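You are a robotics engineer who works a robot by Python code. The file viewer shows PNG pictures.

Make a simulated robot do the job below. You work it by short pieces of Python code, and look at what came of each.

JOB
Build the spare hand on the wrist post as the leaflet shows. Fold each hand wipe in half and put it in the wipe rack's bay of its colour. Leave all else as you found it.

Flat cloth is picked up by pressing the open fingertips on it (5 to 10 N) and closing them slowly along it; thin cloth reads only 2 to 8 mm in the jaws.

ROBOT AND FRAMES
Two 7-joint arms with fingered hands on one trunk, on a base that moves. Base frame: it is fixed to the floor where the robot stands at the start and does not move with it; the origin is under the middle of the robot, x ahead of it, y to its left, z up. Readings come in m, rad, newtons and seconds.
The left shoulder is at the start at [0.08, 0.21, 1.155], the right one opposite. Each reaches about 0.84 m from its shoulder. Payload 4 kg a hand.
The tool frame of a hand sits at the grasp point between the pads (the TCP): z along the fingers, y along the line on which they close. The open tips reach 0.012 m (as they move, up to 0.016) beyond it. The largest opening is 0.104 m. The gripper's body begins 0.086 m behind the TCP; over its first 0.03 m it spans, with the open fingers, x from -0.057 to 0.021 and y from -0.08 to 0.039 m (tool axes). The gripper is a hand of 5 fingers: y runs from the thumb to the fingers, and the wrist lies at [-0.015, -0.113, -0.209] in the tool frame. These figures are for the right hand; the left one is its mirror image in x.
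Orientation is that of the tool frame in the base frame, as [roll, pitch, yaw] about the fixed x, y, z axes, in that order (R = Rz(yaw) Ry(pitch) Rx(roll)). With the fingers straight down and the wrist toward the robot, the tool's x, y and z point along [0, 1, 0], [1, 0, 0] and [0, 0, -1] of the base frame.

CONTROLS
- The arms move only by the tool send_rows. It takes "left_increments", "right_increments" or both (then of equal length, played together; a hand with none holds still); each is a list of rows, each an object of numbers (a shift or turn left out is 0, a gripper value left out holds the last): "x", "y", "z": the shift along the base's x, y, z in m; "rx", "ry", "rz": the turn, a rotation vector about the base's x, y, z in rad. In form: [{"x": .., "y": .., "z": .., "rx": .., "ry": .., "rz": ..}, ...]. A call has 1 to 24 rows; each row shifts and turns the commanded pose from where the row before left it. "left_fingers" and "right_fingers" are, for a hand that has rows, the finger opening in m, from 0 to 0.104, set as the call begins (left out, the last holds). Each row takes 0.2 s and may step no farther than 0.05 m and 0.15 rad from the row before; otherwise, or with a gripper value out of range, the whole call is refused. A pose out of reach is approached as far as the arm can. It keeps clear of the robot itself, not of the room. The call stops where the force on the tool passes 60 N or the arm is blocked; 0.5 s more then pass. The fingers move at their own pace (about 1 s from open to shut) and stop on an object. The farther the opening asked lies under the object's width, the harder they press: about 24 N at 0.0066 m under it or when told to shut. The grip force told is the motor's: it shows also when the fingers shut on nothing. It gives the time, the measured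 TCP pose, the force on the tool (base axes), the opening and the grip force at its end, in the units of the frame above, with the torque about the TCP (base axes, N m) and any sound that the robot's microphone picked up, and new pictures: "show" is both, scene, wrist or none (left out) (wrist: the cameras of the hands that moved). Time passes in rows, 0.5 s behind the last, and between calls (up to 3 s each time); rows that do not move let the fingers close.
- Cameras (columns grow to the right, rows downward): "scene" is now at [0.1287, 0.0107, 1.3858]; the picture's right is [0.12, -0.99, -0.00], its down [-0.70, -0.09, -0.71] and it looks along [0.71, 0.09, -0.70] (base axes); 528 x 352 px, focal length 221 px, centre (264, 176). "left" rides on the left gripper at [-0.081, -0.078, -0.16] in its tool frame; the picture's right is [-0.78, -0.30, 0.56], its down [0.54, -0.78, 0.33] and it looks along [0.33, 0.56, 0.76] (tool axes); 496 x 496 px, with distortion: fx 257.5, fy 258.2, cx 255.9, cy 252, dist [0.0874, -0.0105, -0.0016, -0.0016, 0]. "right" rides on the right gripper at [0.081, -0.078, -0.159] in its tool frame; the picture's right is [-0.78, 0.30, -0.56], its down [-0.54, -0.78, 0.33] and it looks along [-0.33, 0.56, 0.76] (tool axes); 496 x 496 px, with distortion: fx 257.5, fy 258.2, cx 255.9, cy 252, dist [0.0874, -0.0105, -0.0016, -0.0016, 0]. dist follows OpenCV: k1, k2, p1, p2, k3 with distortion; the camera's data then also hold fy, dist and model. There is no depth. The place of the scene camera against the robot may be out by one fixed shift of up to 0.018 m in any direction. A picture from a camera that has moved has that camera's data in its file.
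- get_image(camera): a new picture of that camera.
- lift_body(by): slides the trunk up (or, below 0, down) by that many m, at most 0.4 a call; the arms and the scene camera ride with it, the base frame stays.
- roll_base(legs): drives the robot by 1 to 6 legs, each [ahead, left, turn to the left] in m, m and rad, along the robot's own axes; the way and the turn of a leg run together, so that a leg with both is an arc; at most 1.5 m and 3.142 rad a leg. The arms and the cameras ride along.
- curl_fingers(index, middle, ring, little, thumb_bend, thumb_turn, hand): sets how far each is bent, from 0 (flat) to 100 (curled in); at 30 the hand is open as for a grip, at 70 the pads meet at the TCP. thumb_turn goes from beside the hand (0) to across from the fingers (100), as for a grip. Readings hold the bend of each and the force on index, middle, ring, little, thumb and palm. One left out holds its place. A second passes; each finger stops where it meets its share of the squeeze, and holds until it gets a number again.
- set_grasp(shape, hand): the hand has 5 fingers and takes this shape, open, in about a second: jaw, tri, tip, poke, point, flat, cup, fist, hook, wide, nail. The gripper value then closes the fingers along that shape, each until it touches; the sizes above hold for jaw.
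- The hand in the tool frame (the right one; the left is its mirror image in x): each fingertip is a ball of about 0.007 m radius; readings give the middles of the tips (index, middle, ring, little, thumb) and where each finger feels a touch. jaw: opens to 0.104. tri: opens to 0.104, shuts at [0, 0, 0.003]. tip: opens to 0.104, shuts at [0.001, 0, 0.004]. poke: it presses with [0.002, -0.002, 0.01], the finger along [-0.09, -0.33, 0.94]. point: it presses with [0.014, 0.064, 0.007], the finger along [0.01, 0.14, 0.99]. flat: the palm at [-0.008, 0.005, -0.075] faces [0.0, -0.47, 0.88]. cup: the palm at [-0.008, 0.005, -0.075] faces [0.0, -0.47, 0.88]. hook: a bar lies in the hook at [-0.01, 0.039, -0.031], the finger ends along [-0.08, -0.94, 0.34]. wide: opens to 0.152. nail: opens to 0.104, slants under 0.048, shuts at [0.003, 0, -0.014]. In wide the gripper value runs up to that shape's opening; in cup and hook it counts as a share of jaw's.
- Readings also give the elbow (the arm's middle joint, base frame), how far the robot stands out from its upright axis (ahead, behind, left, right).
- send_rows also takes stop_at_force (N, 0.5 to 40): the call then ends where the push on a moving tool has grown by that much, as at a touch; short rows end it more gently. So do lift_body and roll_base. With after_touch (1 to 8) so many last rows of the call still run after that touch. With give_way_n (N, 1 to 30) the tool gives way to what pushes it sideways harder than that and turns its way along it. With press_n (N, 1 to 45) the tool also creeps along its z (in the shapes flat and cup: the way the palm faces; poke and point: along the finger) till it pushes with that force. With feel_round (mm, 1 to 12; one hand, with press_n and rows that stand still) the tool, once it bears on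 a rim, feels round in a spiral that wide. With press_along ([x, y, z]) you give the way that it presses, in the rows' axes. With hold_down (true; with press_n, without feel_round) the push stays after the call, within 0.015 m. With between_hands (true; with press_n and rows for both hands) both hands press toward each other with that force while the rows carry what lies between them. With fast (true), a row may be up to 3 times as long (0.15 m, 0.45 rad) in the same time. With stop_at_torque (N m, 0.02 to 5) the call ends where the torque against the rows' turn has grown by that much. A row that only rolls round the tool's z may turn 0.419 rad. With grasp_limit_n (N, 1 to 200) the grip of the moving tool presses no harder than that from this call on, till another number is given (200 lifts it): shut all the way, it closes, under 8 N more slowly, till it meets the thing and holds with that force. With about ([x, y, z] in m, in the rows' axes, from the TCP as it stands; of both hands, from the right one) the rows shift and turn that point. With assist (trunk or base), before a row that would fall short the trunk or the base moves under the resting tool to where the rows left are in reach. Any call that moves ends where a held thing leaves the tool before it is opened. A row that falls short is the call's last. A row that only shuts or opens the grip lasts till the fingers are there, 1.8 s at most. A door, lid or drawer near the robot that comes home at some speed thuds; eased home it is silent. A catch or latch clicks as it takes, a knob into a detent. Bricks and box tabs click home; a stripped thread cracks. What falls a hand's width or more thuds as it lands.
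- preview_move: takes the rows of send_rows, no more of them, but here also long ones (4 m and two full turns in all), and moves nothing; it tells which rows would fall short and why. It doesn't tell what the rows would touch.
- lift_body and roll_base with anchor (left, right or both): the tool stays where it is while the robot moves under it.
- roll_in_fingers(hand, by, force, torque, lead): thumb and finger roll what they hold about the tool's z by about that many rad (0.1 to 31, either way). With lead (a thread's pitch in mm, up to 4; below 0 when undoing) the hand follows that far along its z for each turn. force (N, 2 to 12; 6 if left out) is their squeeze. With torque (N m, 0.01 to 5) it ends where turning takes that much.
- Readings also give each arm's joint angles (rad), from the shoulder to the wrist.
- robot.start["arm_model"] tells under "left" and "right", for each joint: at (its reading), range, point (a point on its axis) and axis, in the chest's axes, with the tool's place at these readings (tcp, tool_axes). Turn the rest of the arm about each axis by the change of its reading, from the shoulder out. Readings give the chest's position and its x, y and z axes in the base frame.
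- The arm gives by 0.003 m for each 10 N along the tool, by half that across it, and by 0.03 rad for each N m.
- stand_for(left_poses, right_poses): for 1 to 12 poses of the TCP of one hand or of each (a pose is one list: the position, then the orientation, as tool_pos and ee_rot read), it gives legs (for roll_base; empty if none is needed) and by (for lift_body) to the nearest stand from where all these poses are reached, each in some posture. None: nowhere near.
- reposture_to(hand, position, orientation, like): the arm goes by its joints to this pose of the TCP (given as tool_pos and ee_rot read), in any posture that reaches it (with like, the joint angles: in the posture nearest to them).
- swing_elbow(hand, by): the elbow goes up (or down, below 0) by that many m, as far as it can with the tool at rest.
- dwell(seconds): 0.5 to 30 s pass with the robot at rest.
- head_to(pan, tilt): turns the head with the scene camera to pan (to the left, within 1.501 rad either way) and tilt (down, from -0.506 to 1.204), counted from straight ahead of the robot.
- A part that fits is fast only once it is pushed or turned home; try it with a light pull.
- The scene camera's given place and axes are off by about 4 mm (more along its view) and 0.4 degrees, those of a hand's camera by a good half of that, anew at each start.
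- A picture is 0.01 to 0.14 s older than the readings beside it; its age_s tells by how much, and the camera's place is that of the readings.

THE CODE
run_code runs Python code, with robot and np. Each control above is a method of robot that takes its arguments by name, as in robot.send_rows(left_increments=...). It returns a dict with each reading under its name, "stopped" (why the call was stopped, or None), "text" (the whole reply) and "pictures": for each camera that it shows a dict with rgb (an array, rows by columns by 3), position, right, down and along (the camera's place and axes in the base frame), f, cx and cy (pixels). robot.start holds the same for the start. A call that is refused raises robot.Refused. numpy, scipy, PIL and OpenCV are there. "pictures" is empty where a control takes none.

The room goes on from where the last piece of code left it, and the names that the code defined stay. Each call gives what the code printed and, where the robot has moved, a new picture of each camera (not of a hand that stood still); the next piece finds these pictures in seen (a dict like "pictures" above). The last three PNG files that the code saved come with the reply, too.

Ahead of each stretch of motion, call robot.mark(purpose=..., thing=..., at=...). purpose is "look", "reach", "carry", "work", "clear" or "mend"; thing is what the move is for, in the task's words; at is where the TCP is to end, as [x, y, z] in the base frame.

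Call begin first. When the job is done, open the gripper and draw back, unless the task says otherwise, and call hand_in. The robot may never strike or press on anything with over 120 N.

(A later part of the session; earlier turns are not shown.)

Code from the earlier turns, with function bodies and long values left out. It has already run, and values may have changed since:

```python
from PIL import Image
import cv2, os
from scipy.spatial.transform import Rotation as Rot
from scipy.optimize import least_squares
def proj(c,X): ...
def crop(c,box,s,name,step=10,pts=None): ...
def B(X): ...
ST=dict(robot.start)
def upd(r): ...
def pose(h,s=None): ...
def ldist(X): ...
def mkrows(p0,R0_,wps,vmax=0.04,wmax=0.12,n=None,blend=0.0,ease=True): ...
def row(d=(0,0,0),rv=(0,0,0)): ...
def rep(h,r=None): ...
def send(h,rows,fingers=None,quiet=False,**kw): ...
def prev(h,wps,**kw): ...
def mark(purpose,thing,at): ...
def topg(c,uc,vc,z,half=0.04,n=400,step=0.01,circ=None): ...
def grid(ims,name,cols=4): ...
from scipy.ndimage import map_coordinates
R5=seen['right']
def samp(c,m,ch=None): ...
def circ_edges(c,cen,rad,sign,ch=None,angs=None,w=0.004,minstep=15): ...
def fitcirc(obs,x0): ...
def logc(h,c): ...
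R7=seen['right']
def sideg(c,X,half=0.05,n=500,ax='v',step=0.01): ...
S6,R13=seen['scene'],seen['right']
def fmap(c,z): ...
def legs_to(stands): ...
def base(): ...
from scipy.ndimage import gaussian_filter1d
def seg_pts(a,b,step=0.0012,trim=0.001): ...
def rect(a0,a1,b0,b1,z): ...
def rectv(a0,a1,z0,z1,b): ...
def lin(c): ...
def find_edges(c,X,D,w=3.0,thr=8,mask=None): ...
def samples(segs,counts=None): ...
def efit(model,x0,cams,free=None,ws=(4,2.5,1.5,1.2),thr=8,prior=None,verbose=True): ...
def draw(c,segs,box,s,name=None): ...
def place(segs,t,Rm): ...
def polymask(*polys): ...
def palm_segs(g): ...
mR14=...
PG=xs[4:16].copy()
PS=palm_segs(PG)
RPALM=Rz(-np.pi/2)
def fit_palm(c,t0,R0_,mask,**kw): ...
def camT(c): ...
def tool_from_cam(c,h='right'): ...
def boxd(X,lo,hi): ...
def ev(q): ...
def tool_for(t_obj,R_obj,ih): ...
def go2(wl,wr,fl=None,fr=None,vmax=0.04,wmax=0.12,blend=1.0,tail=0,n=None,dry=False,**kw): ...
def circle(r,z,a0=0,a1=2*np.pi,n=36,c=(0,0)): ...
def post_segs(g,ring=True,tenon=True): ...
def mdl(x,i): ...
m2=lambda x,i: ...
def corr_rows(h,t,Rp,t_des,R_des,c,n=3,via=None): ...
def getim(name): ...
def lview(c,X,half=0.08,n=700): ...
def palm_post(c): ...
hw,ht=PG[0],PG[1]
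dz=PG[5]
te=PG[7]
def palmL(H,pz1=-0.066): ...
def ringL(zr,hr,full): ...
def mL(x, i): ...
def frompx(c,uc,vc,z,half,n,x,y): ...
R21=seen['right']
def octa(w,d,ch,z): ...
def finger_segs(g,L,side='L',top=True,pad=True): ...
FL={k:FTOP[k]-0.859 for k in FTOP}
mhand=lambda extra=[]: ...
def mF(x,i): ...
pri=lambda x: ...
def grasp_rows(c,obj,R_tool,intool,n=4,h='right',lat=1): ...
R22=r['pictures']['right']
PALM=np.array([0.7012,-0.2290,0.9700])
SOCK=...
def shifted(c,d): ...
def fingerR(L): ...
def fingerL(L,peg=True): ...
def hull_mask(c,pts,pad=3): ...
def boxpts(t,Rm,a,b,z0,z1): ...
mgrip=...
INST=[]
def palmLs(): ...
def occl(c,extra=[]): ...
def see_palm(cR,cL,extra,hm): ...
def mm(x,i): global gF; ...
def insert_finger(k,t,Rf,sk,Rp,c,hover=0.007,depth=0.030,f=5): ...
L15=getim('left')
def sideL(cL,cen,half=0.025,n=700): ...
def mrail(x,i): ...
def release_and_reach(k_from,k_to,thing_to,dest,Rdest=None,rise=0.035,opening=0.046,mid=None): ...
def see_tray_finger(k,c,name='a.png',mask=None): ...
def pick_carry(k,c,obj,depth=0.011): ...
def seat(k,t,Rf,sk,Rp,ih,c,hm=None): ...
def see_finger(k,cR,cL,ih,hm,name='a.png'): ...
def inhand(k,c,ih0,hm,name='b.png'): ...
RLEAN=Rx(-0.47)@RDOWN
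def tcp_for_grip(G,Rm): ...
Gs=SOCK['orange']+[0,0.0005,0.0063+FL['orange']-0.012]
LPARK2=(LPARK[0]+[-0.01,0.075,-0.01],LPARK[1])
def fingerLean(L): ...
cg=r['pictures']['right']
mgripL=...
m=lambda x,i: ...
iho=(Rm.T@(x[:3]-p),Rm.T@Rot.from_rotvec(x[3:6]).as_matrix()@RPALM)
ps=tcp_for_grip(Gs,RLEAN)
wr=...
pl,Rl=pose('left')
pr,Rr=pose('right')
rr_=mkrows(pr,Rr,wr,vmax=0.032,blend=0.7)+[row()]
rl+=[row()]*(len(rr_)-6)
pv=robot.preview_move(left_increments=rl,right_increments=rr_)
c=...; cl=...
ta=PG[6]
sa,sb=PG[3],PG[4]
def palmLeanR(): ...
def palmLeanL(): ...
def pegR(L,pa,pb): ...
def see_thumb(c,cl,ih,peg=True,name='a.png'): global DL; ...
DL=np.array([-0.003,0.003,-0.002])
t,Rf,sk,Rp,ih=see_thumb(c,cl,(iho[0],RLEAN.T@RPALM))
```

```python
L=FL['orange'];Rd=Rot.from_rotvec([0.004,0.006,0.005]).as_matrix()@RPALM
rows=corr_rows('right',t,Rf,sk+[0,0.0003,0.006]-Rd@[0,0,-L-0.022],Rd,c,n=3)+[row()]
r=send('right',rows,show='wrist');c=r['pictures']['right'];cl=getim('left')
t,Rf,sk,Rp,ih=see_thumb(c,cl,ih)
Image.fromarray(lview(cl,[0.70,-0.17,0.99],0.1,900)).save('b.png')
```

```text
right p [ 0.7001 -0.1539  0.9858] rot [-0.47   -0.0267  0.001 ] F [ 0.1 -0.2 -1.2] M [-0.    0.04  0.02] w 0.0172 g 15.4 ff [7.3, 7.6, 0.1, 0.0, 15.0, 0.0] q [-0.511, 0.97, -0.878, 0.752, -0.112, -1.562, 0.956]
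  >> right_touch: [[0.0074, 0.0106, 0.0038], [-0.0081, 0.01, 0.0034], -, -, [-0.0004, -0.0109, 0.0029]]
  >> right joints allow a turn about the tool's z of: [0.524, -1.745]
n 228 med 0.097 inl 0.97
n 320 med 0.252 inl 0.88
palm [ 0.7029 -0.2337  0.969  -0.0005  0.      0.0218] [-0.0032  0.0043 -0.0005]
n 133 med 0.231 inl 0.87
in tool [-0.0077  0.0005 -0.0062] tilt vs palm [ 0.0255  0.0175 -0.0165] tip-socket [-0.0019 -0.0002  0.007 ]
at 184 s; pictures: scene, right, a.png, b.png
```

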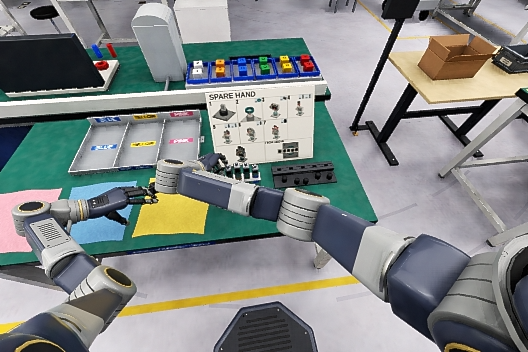

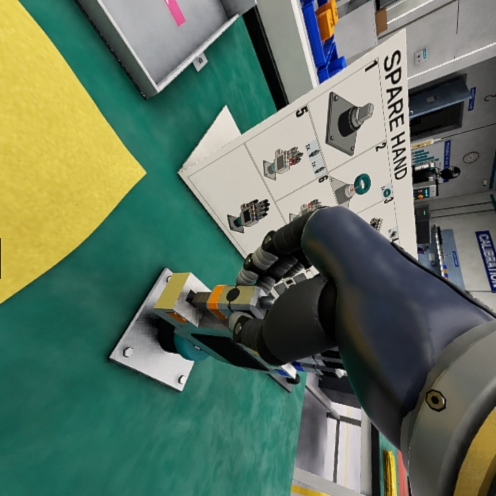

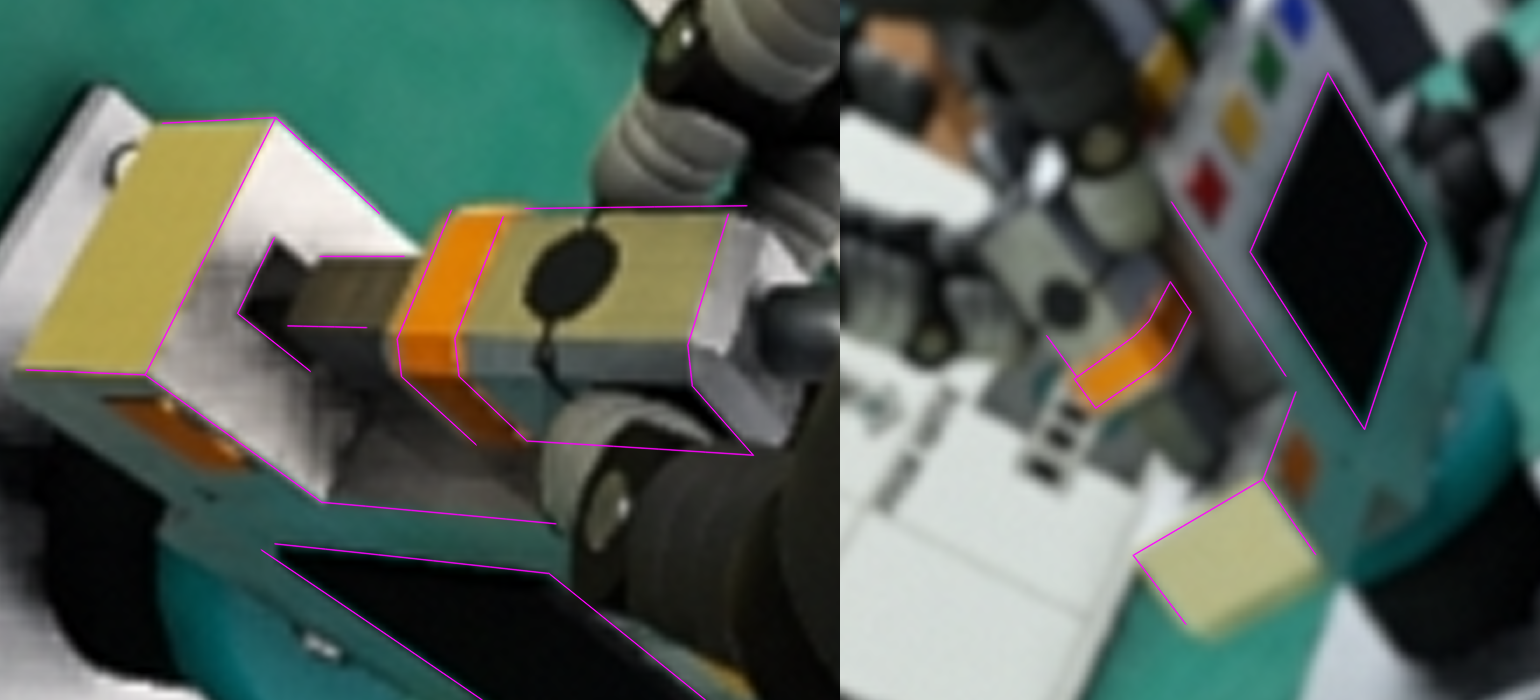

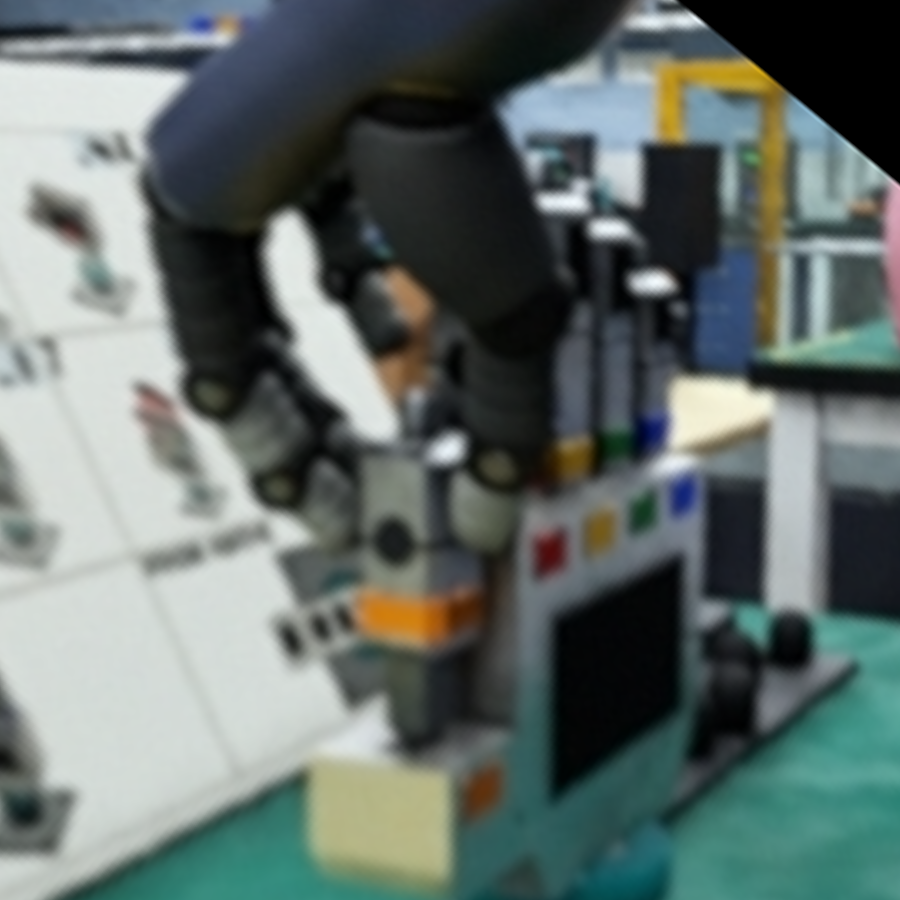

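```python
mark('work','orange thumb',[0.702,-0.154,0.962])
rows=[row((0.0018,0.0004,-0.002),(-0.005,-0.004,0.01))]+[row((0,0,-0.005))]*5
r=send('right',rows,stop_at_force=4,show='wrist');c=r['pictures']['right'];cl=getim('left')
t,Rf,sk,Rp,ih=see_thumb(c,cl,ih,peg=False)
Image.fromarray(lview(cl,[0.70,-0.17,0.99],0.1,900)).save('b.png')
```

```text
right p [ 0.7013 -0.153   0.983 ] rot [-0.473  -0.0377  0.0083] F [0.1 0.1 1. ] M [ 0.01 -0.    0.  ] w 0.0171 g 15.6 ff [7.4, 8.1, 0.0, 0.1, 15.7, 0.1] q [-0.515, 0.969, -0.88, 0.742, -0.119, -1.546, 0.958]
  STOPPED: stopped in row 3 (right hand): the force on the tool changed by as much as was asked; the commanded pose now lies on the row's line, as far along as the tool got
  >> right_touch: [[0.0078, 0.0117, 0.0039], [-0.0079, 0.01, 0.0028], -, -, [0.0001, -0.0104, 0.0033]]
  >> right joints allow a turn about the tool's z of: [0.524, -1.745]
  >> stopped in row 3 (right hand): the force on the tool changed by as much as was asked; the commanded pose now lies on the row's line, as far along as the tool got
n 240 med 0.098 inl 0.97
n 319 med 0.214 inl 0.9
palm [ 0.7028 -0.2343  0.9703 -0.0009 -0.0038  0.0117] [-0.0028  0.0035  0.0006]
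n 119 med 0.187 inl 0.89
in tool [-0.0079  0.0008 -0.0063] tilt vs palm [0.019  0.0054 0.0035] tip-socket [0.0006 0.0006 0.0056]
at 185 s; pictures: scene, a.png, b.png
```

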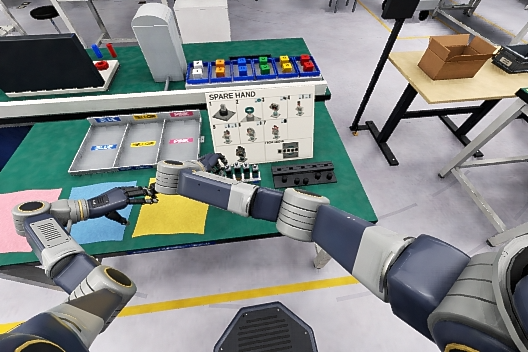

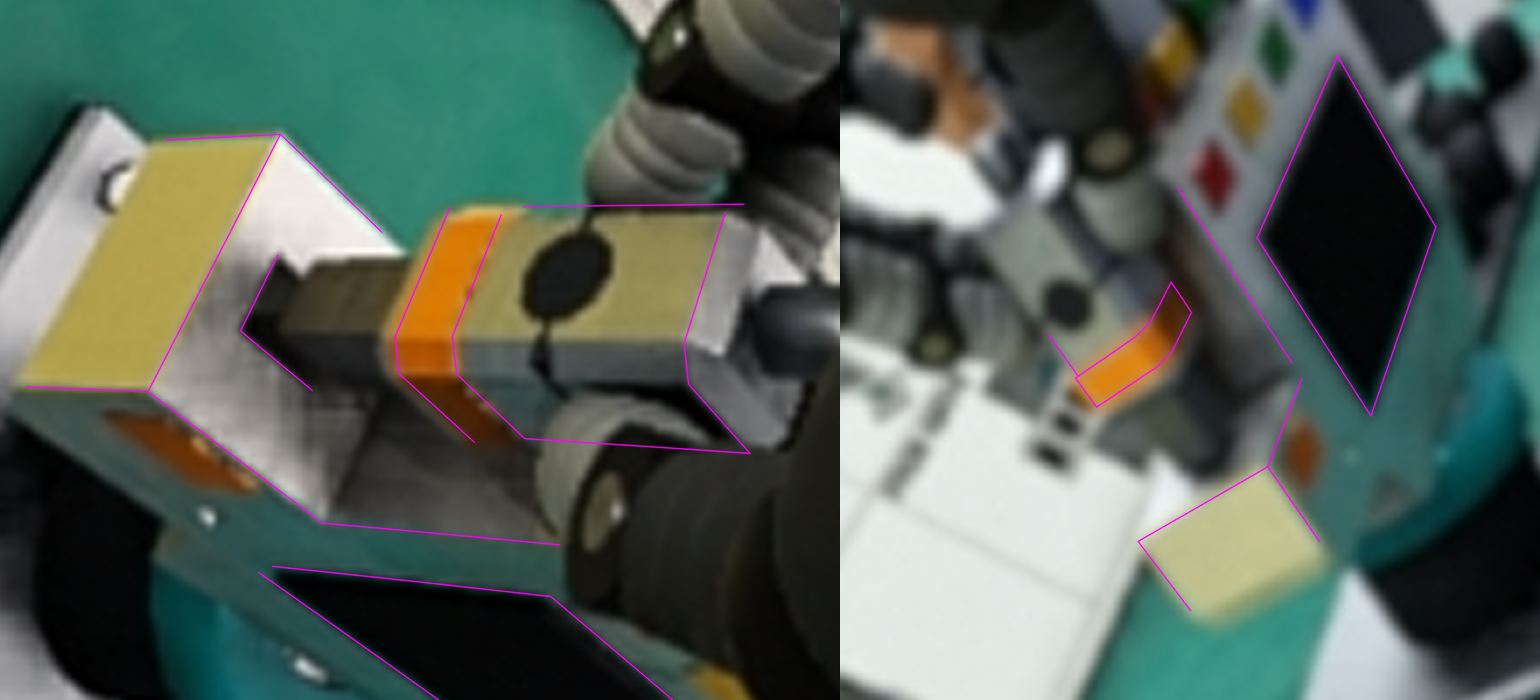

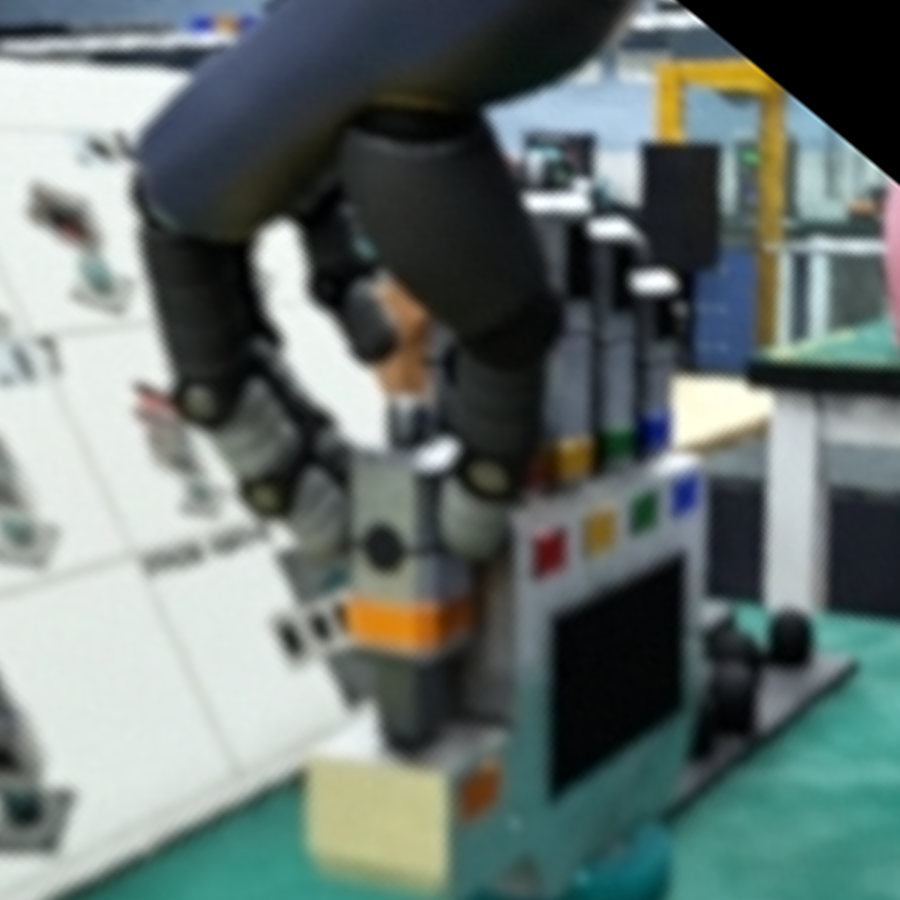

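```python
crop(c,(160,270,230,325),18,'a.png',step=5)
p,Rm=tool_from_cam(c);print(p,pose('right')[0])
grid([topg(c,0.7012,-0.152,0.9237,0.03,520),sideg(c,[0.7012,-0.152+0.007,0.935],0.03,520,ax='u'),topg(c,0.7005,-0.229,0.8365,0.07,520)],'b.png',3)
```

```text
[ 0.7022 -0.1537  0.9835] [ 0.7013 -0.153   0.983 ]
at 185 s; pictures: a.png, b.png
```

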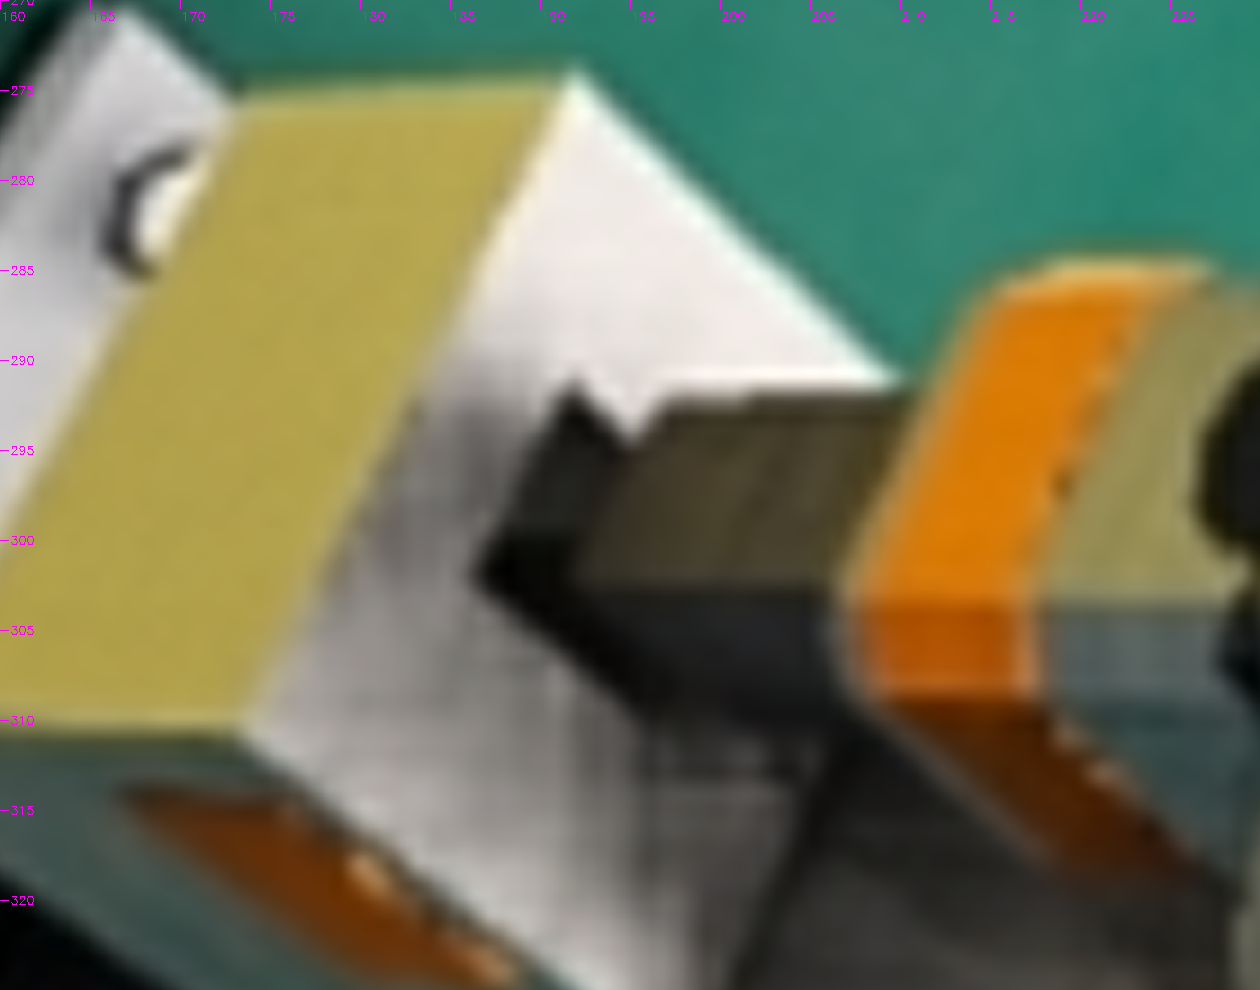

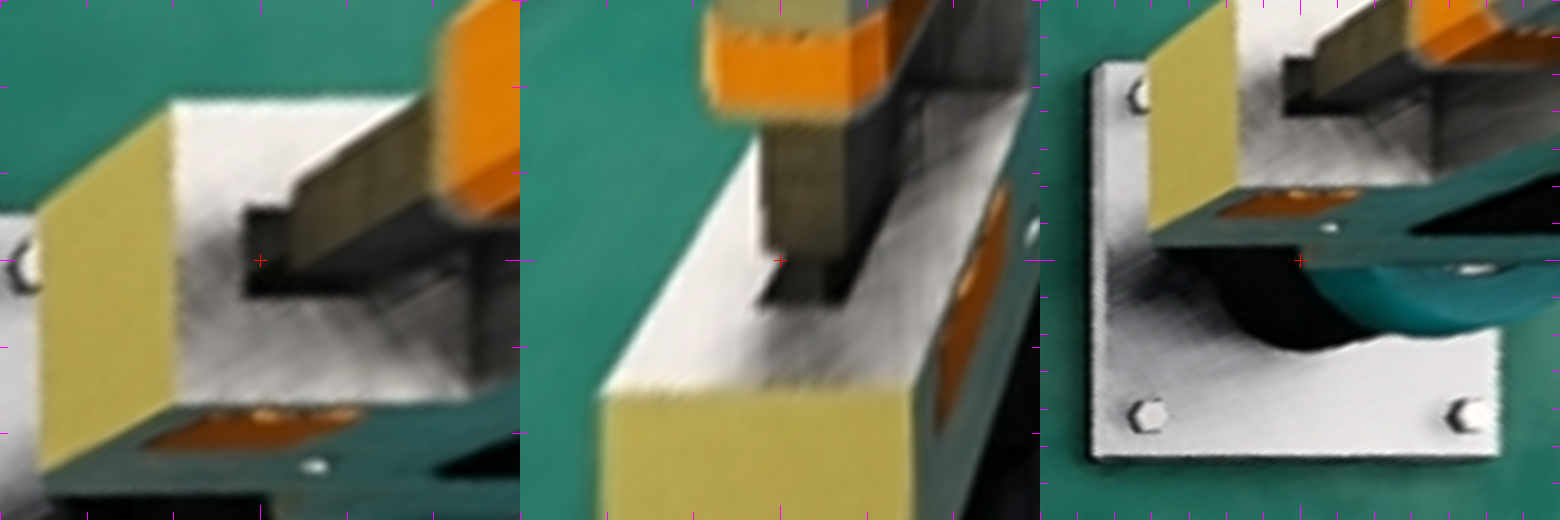

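```python
cT=c;clT=cl
def ringplateR():
    hp=0.0535
    return [((-hp,-hp,0.8365),(-hp,hp,0.8365)),((-hp,hp,0.8365),(hp,hp,0.8365))], circle(0.030,0.8826,1.9,3.5,10)+circle(0.030,0.8695,1.6,3.2,10)
pl_,rg_=ringplateR()
nom=place(pl_+rg_,np.array([0.7008,-0.229,0]),np.eye(3))+place(PS,PALM,RPALM)
a=draw(cT,nom,(105,255,305,400),5)
b=draw(shifted(clT,[-0.003,0.003,-0.001]),place(pl_+rg_,np.array([0.7008,-0.229,0]),np.eye(3))+place(palmLeanL(),PALM,RPALM),(240,65,385,210),5)
Image.fromarray(np.hstack([a,b])).save('a.png')
b1=draw(shifted(L15,[-0.003,0.002,-0.002]),place(pl_+rg_,np.array([0.7008,-0.229,0]),np.eye(3))+place(palmLeanL(),PALM,RPALM),(230,90,380,240),5)
Image.fromarray(np.hstack([lview(L15,[0.70,-0.21,0.92],0.09,750),lview(clT,[0.70,-0.21,0.92],0.09,750)])).save('b.png');Image.fromarray(b1).save('c.png')
```

```text
at 185 s; pictures: a.png, b.png, c.png
```

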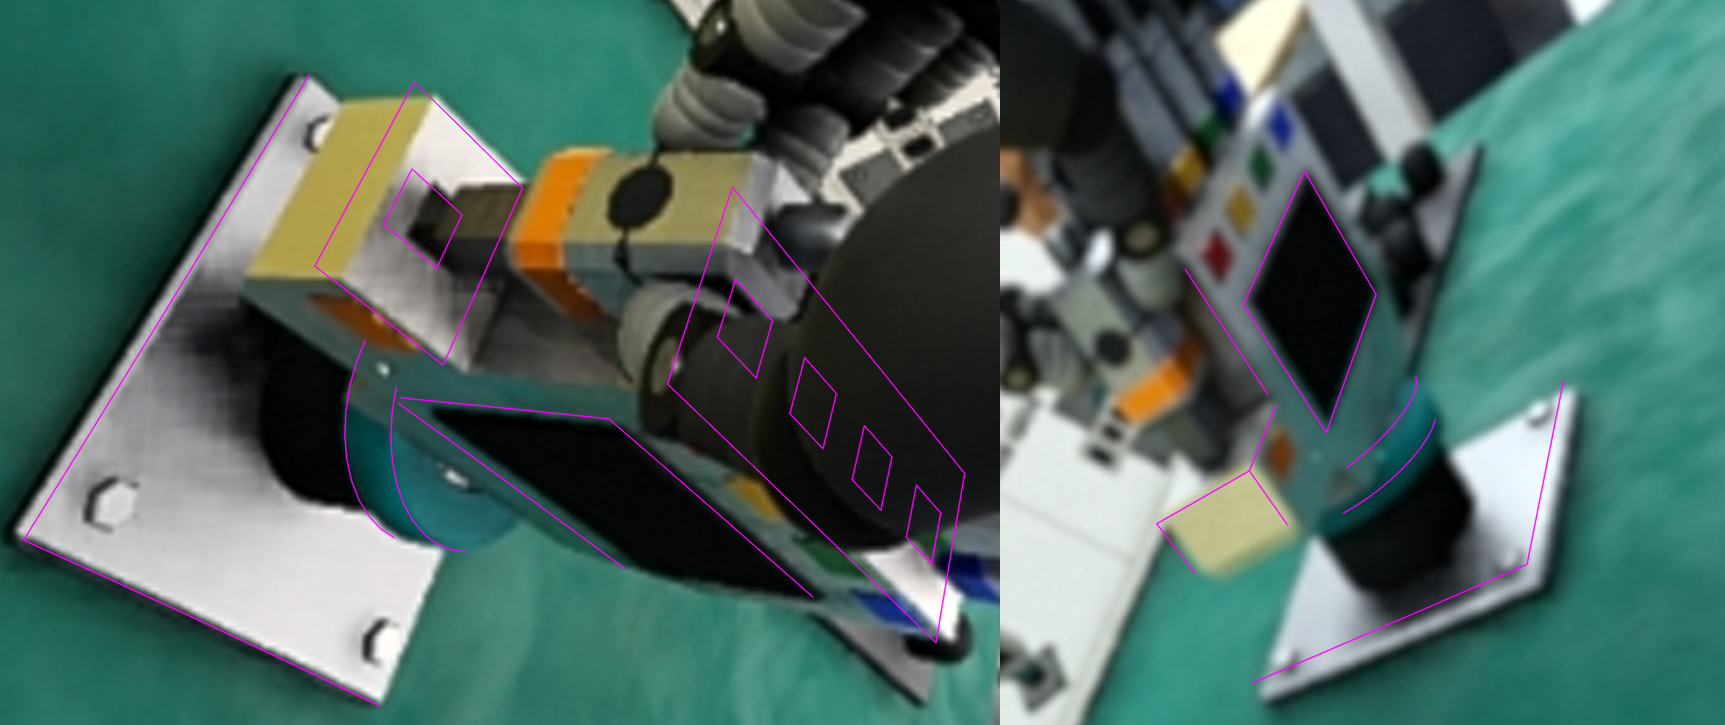

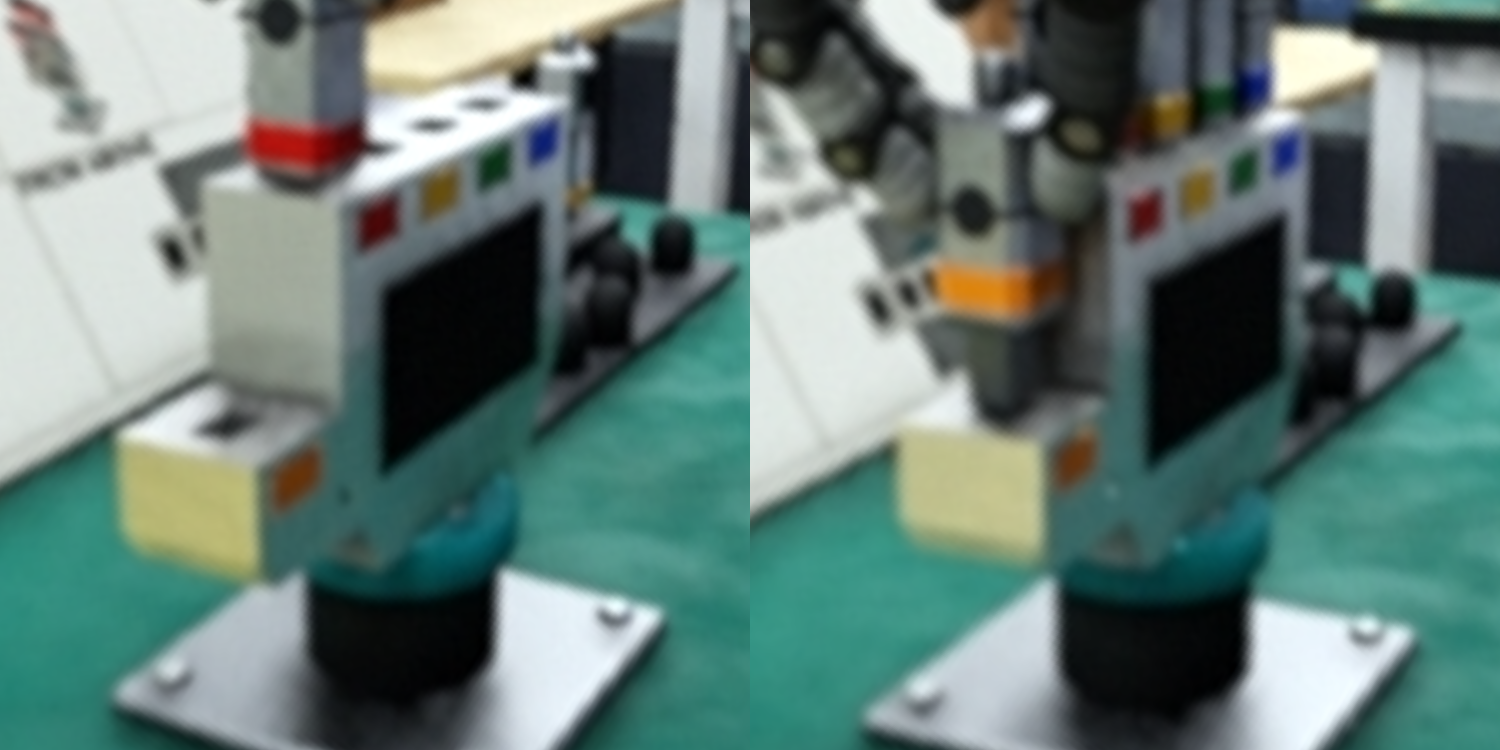

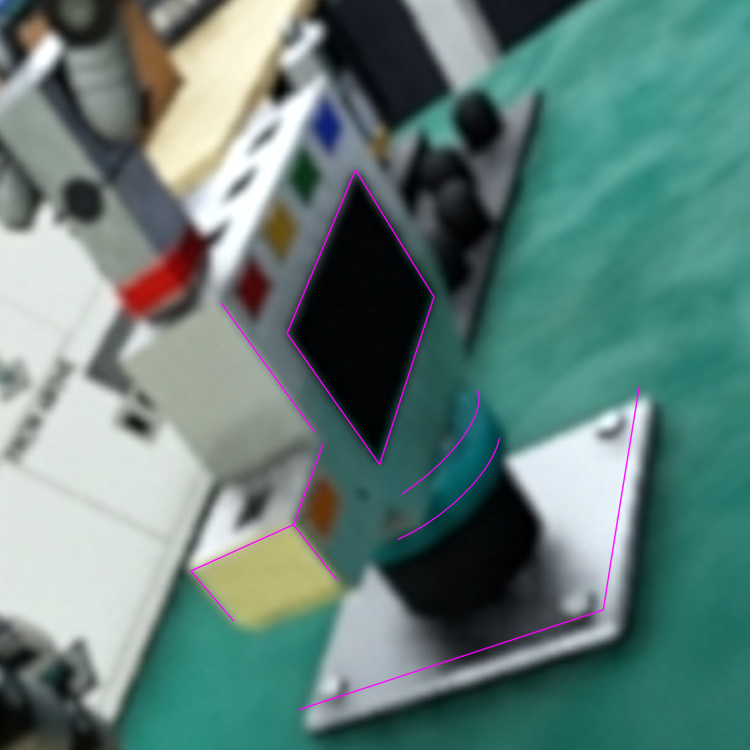

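```python
rows=[row((-0.0012,0.0022,0.001))]+[row((0,0,-0.004))]*6
r=send('right',rows,stop_at_force=4,show='wrist');c=r['pictures']['right'];cl=getim('left')
Image.fromarray(np.hstack([crop(c,(150,260,260,340),8,None),cv2.resize(lview(cl,[0.70,-0.17,0.98],0.08,640),(640,640))])).save('a.png')
```

```text
right p [ 0.7011 -0.1513  0.9633] rot [-0.47   -0.0367  0.0081] F [-0.3 -0.7  2.1] M [ 0.03 -0.01  0.  ] w 0.0171 g 15.3 ff [7.6, 8.4, 0.1, 0.0, 15.9, 0.0] q [-0.546, 0.962, -0.876, 0.67, -0.126, -1.492, 0.99]
  STOPPED: stopped in row 7 (right hand): the force on the tool changed by as much as was asked; the commanded pose now lies on the row's line, as far along as the tool got
  >> right_touch: [[0.0083, 0.0114, 0.0029], [-0.0082, 0.0102, 0.0027], -, -, [-0.0001, -0.011, 0.0035]]
  >> right joints allow a turn about the tool's z of: [0.349, -1.745]
  >> stopped in row 7 (right hand): the force on the tool changed by as much as was asked; the commanded pose now lies on the row's line, as far along as the tool got
at 187 s; pictures: scene, right, a.png
```

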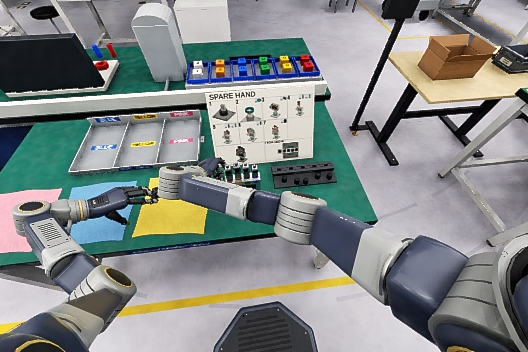

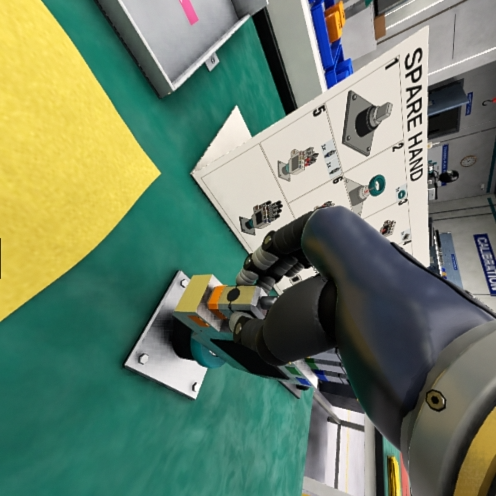

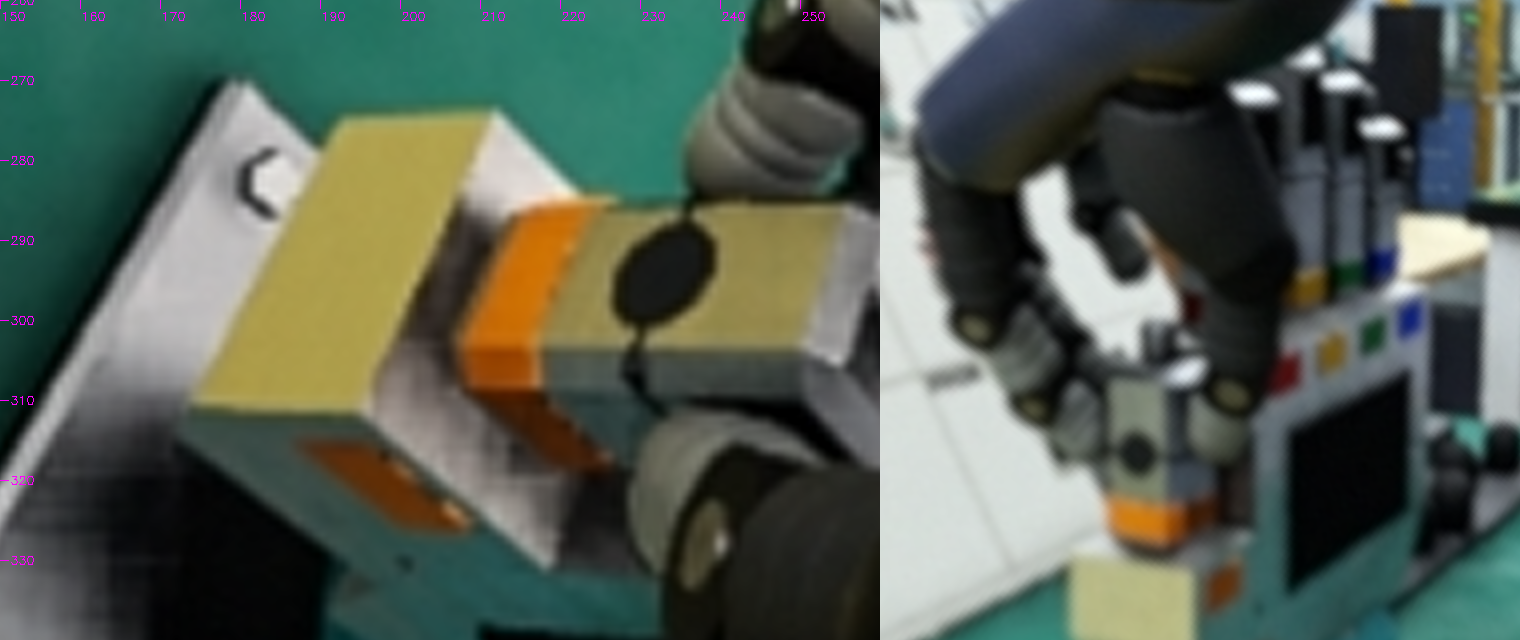

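```python
r=send('right',[row()]*2,press_n=7,press_along=[0,0,-1])
mark('clear','orange thumb',[0.701,-0.125,1.03])
r=upd(robot.curl_fingers(index=50,middle=50,thumb_bend=50,ring=10,little=10,hand='right'));rep('right',r);print(ST['right_fingertips'],ST['right_bend'])
INST.append('orange')
grid([topg(c_,0.76,-0.485,0.845,0.125,800) for c_ in(R21,R13)],'a.png',2)
ims=[sideg(R7,[0.757,-0.579,0.85],0.025,500),sideg(R5,[0.757,-0.579,0.85],0.025,500),sideg(R5,[0.767,-0.533,0.85],0.025,500)]
grid(ims,'b.png',3)
```

```text
right p [ 0.6999 -0.1504  0.9614] rot [-0.473  -0.0394  0.0078] F [0.7 1.5 4.2] M [ 0.    0.   -0.01] w 0.0171 g 15.9 ff [7.7, 8.5, 0.0, 0.0, 16.1, 0.0] q [-0.548, 0.96, -0.876, 0.665, -0.127, -1.487, 0.993]
  >> right_touch: [[0.0081, 0.0114, 0.0035], [-0.0085, 0.0097, 0.0031], -, -, [-0.0002, -0.0113, 0.0035]]
  >> right joints allow a turn about the tool's z of: [0.349, -1.745]
right p [ 0.7003 -0.1518  0.9601] rot [-0.473  -0.0377  0.0083] F [-0.4  0.3 -0.3] M [-0.   -0.01  0.  ] w 0.0513 g 0.0 ff [0.0, 0.0, 0.0, 0.0, 0.1, 0.0] q [-0.546, 0.956, -0.876, 0.665, -0.127, -1.485, 0.995]
[[0.0066, 0.032, 0.0035], [-0.0113, 0.0324, 0.004], [-0.0308, 0.0752, -0.0075], [-0.0433, 0.0454, -0.0167], [-0.0043, -0.033, 0.0033]] [51.0, 51.0, 19.0, 45.0, 49.0, 100.0]
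at 189 s; pictures: scene, right, a.png, b.png
```

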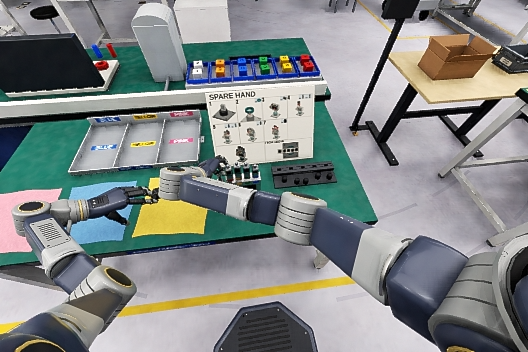

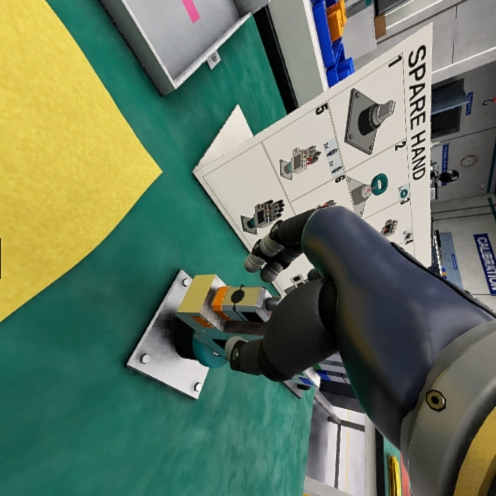

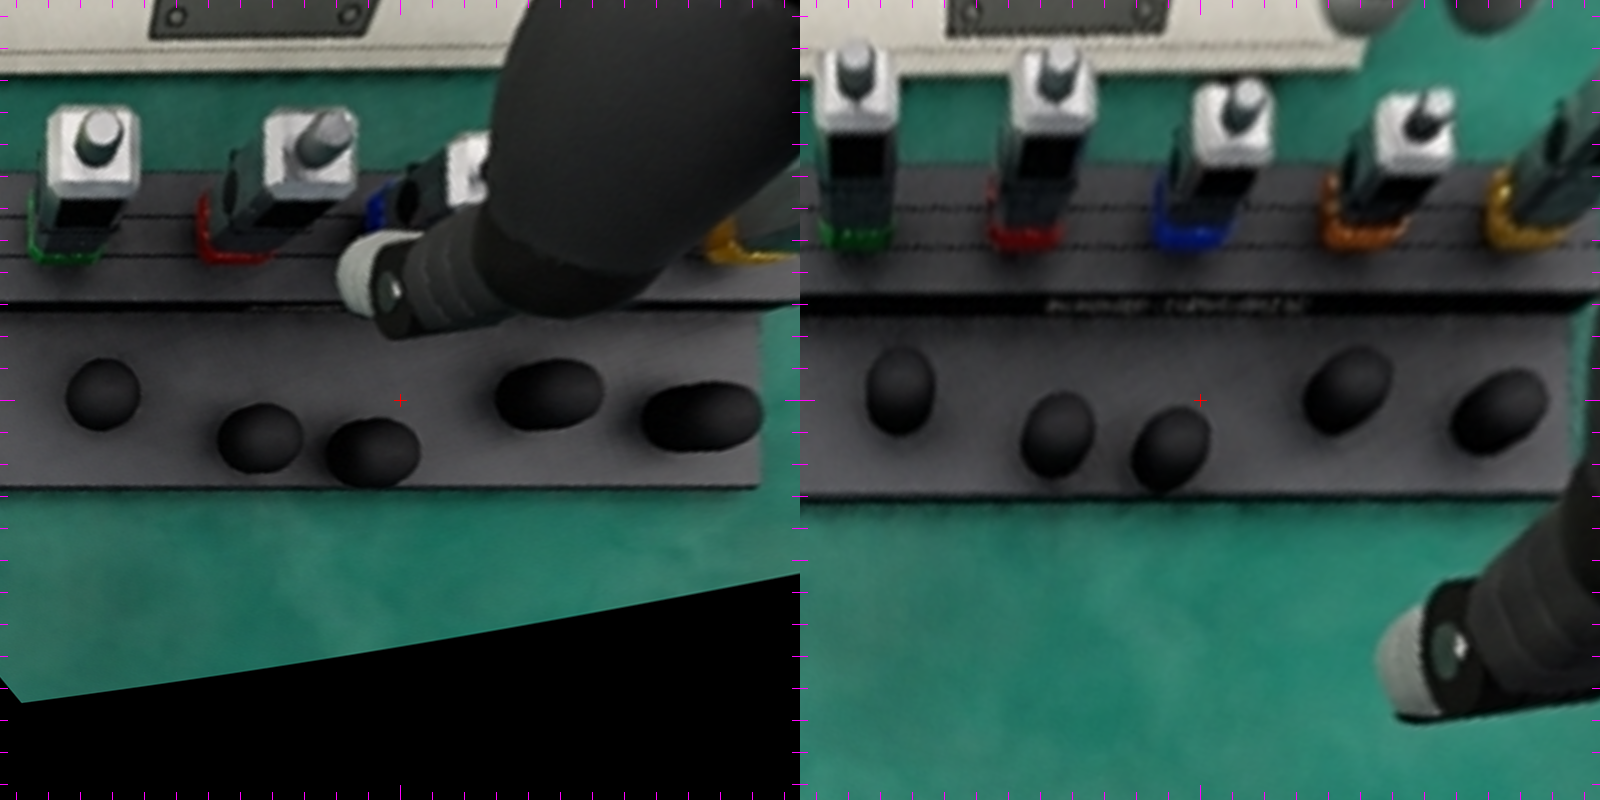

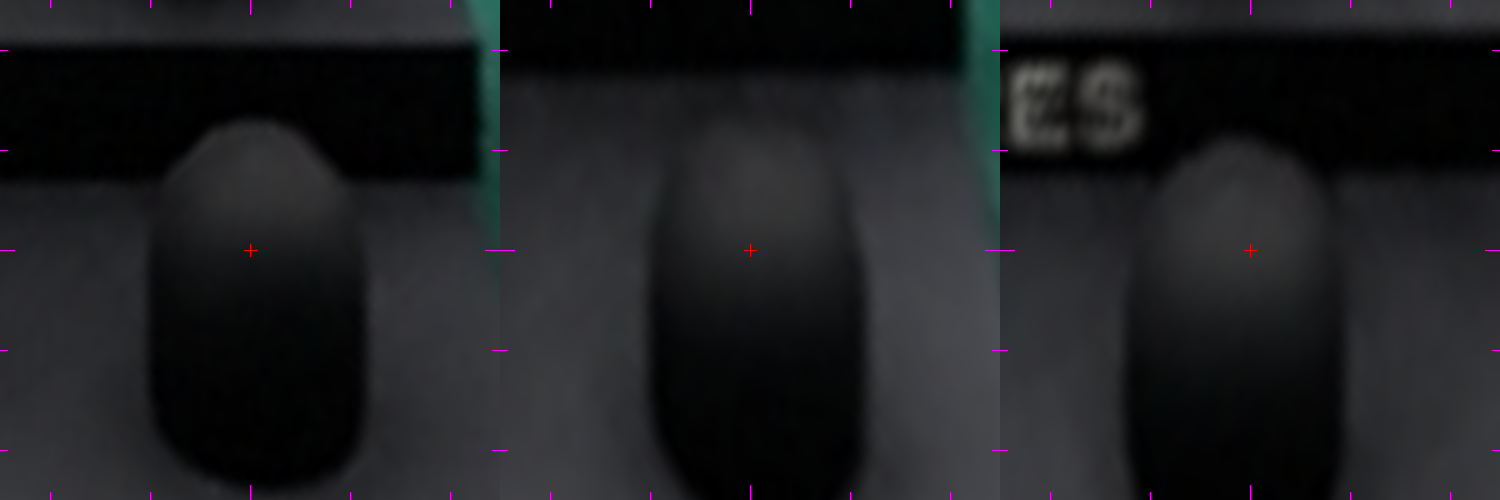

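```python
def cap_pts(g):
    r_,hc,hd=g;A=np.linspace(0,2*np.pi,72,endpoint=False);P_=[]
    prof=[(r_,0),(r_,hc)]+[(r_*np.cos(a),hc+hd*np.sin(a)) for a in np.linspace(0.12,np.pi/2-0.02,12)]
    return np.array([(rr*np.cos(a),rr*np.sin(a),z) for rr,z in prof for a in A])
def cap_dist(c,t,Rm,g,e):
    m=proj(c,B(cap_pts(g)@Rm.T+t));A=np.linspace(0,2*np.pi,120,endpoint=False);N=np.stack([np.cos(A),np.sin(A)],1)
    return (e@N.T-(m@N.T).max(0)).max(1)
def cap_edges(c,t,Rm,g,w,mask,thr=2.0):
    m=proj(c,B(cap_pts(g)@Rm.T+t));H=cv2.convexHull(m.astype(np.float32))[:,0,:];H=np.vstack([H,H[:1]])
    s=np.r_[0,np.cumsum(np.linalg.norm(np.diff(H,axis=0),axis=1))];ss=np.arange(0,s[-1],1.2)
    Q=np.stack([np.interp(ss,s,H[:,0]),np.interp(ss,s,H[:,1])],1);tg=np.roll(Q,-1,0)-np.roll(Q,1,0);tg/=np.linalg.norm(tg,axis=1,keepdims=True)
    nr=np.stack([-tg[:,1],tg[:,0]],1);nr*=np.sign(((Q-Q.mean(0))*nr).sum(1))[:,None]
    k=np.arange(-w-1.5,w+1.51,0.1);g_=lin(c);prof=0
    for j in(-0.7,0,0.7):
        M=Q[:,None]+k[None,:,None]*nr[:,None]+j*tg[:,None]
        prof=prof+np.stack([map_coordinates(g_[...,ch],[M[...,1],M[...,0]],order=1,mode='nearest') for ch in range(3)],-1)/3
    d=np.linalg.norm(gaussian_filter1d(prof,6,axis=1,order=1),axis=-1)[:,15:-15]*10/np.sqrt(3);i=d.argmax(1)
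    ok=(d.max(1)>thr)&(i>0)&(i<d.shape[1]-1)&(Q>3).all(1)&(Q<492).all(1)
    if mask is not None: mi=np.clip(Q.astype(int),0,495);ok&=mask[mi[:,1],mi[:,0]]==0
    return (Q+k[15:-15][i][:,None]*nr)[ok]
def cap_fit(items,x0,free,ws=(3,2,1.2),prior=None,thr=2.0):
    """items: list of (cam,mask,fn) with fn(x)->(t,R,g)"""
    x=np.array(x0,float)
    for w in ws:
        E=[cap_edges(c_,*fn(x),w,mk,thr) for c_,mk,fn in items]
        def f(y):
            xx=x.copy();xx[free]=y
            return np.concatenate([cap_dist(c_,*fn(xx),e) for (c_,mk,fn),e in zip(items,E) if len(e)]+([prior(xx)] if prior else []))
        s=least_squares(f,x[free],loss='cauchy',f_scale=max(0.3,w/5),x_scale=0.001,max_nfev=20,diff_step=None);x[free]=s.x
    print('n',len(s.fun),'med',round(float(np.median(abs(s.fun))),2));return x
def cap_draw(c,t,Rm,g,box,s,o=None):
    o=crop(c,box,s,None,0) if o is None else o
    m=proj(c,B(cap_pts(g)@Rm.T+t));H=cv2.convexHull(m.astype(np.float32))[:,0,:]
    cv2.polylines(o,[((H-box[:2])*s*16).astype(np.int32)],True,(255,0,255),1,cv2.LINE_AA,4);return o
CP=np.array([[0.7615,-0.3915],[0.748,-0.441],[0.7435,-0.4755],[0.7615,-0.5295],[0.755,-0.5765]])
I3=np.eye(3);items=[]
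cams=[(R21,mhand(),range(5)),(R22,mgrip,range(5)),(R5,mR14,range(1,5)),(R7,mR14,[3,4]),(cg,mgripL,range(1,5))]
for ic,(c_,mk,js) in enumerate(cams):
    for j in js: items.append((c_,mk,lambda x,j=j,ic=ic:(np.r_[x[2*j:2*j+2],x[10]]+x[14+3*ic:17+3*ic],I3,x[11:14])))
x0=np.r_[CP.ravel(),0.834,0.0108,0.016,0.0125,np.zeros(15)]
xc=cap_fit(items,x0,list(range(29)),prior=lambda x:x[14:]/0.0008)
print(xc[:10].reshape(5,2),xc[10:14],xc[14:].reshape(5,3))
CP=xc[:10].reshape(5,2);ZC=xc[10];GC=xc[11:14]
o=None
for it in items[:5]: o=cap_draw(R21,*it[2](xc),(110,325,315,450),6,o)
o2=None
for it in items[10:14]: o2=cap_draw(R5,*it[2](xc),(50,85,255,210),6,o2)
Image.fromarray(np.vstack([o,o2])).save('a.png')
```

```text
n 1713 med 0.12
[[ 0.7615 -0.3928]
 [ 0.7478 -0.4419]
 [ 0.7434 -0.4771]
 [ 0.7615 -0.5318]
 [ 0.7546 -0.5793]] [0.8354 0.0108 0.0134 0.0134] [[ 0.0002  0.0007  0.    ]
 [-0.0003  0.0001 -0.0002]
 [-0.      0.0001  0.0007]
 [ 0.001  -0.0001  0.0001]
 [-0.     -0.0003 -0.0001]]
at 189 s; pictures: a.png
```

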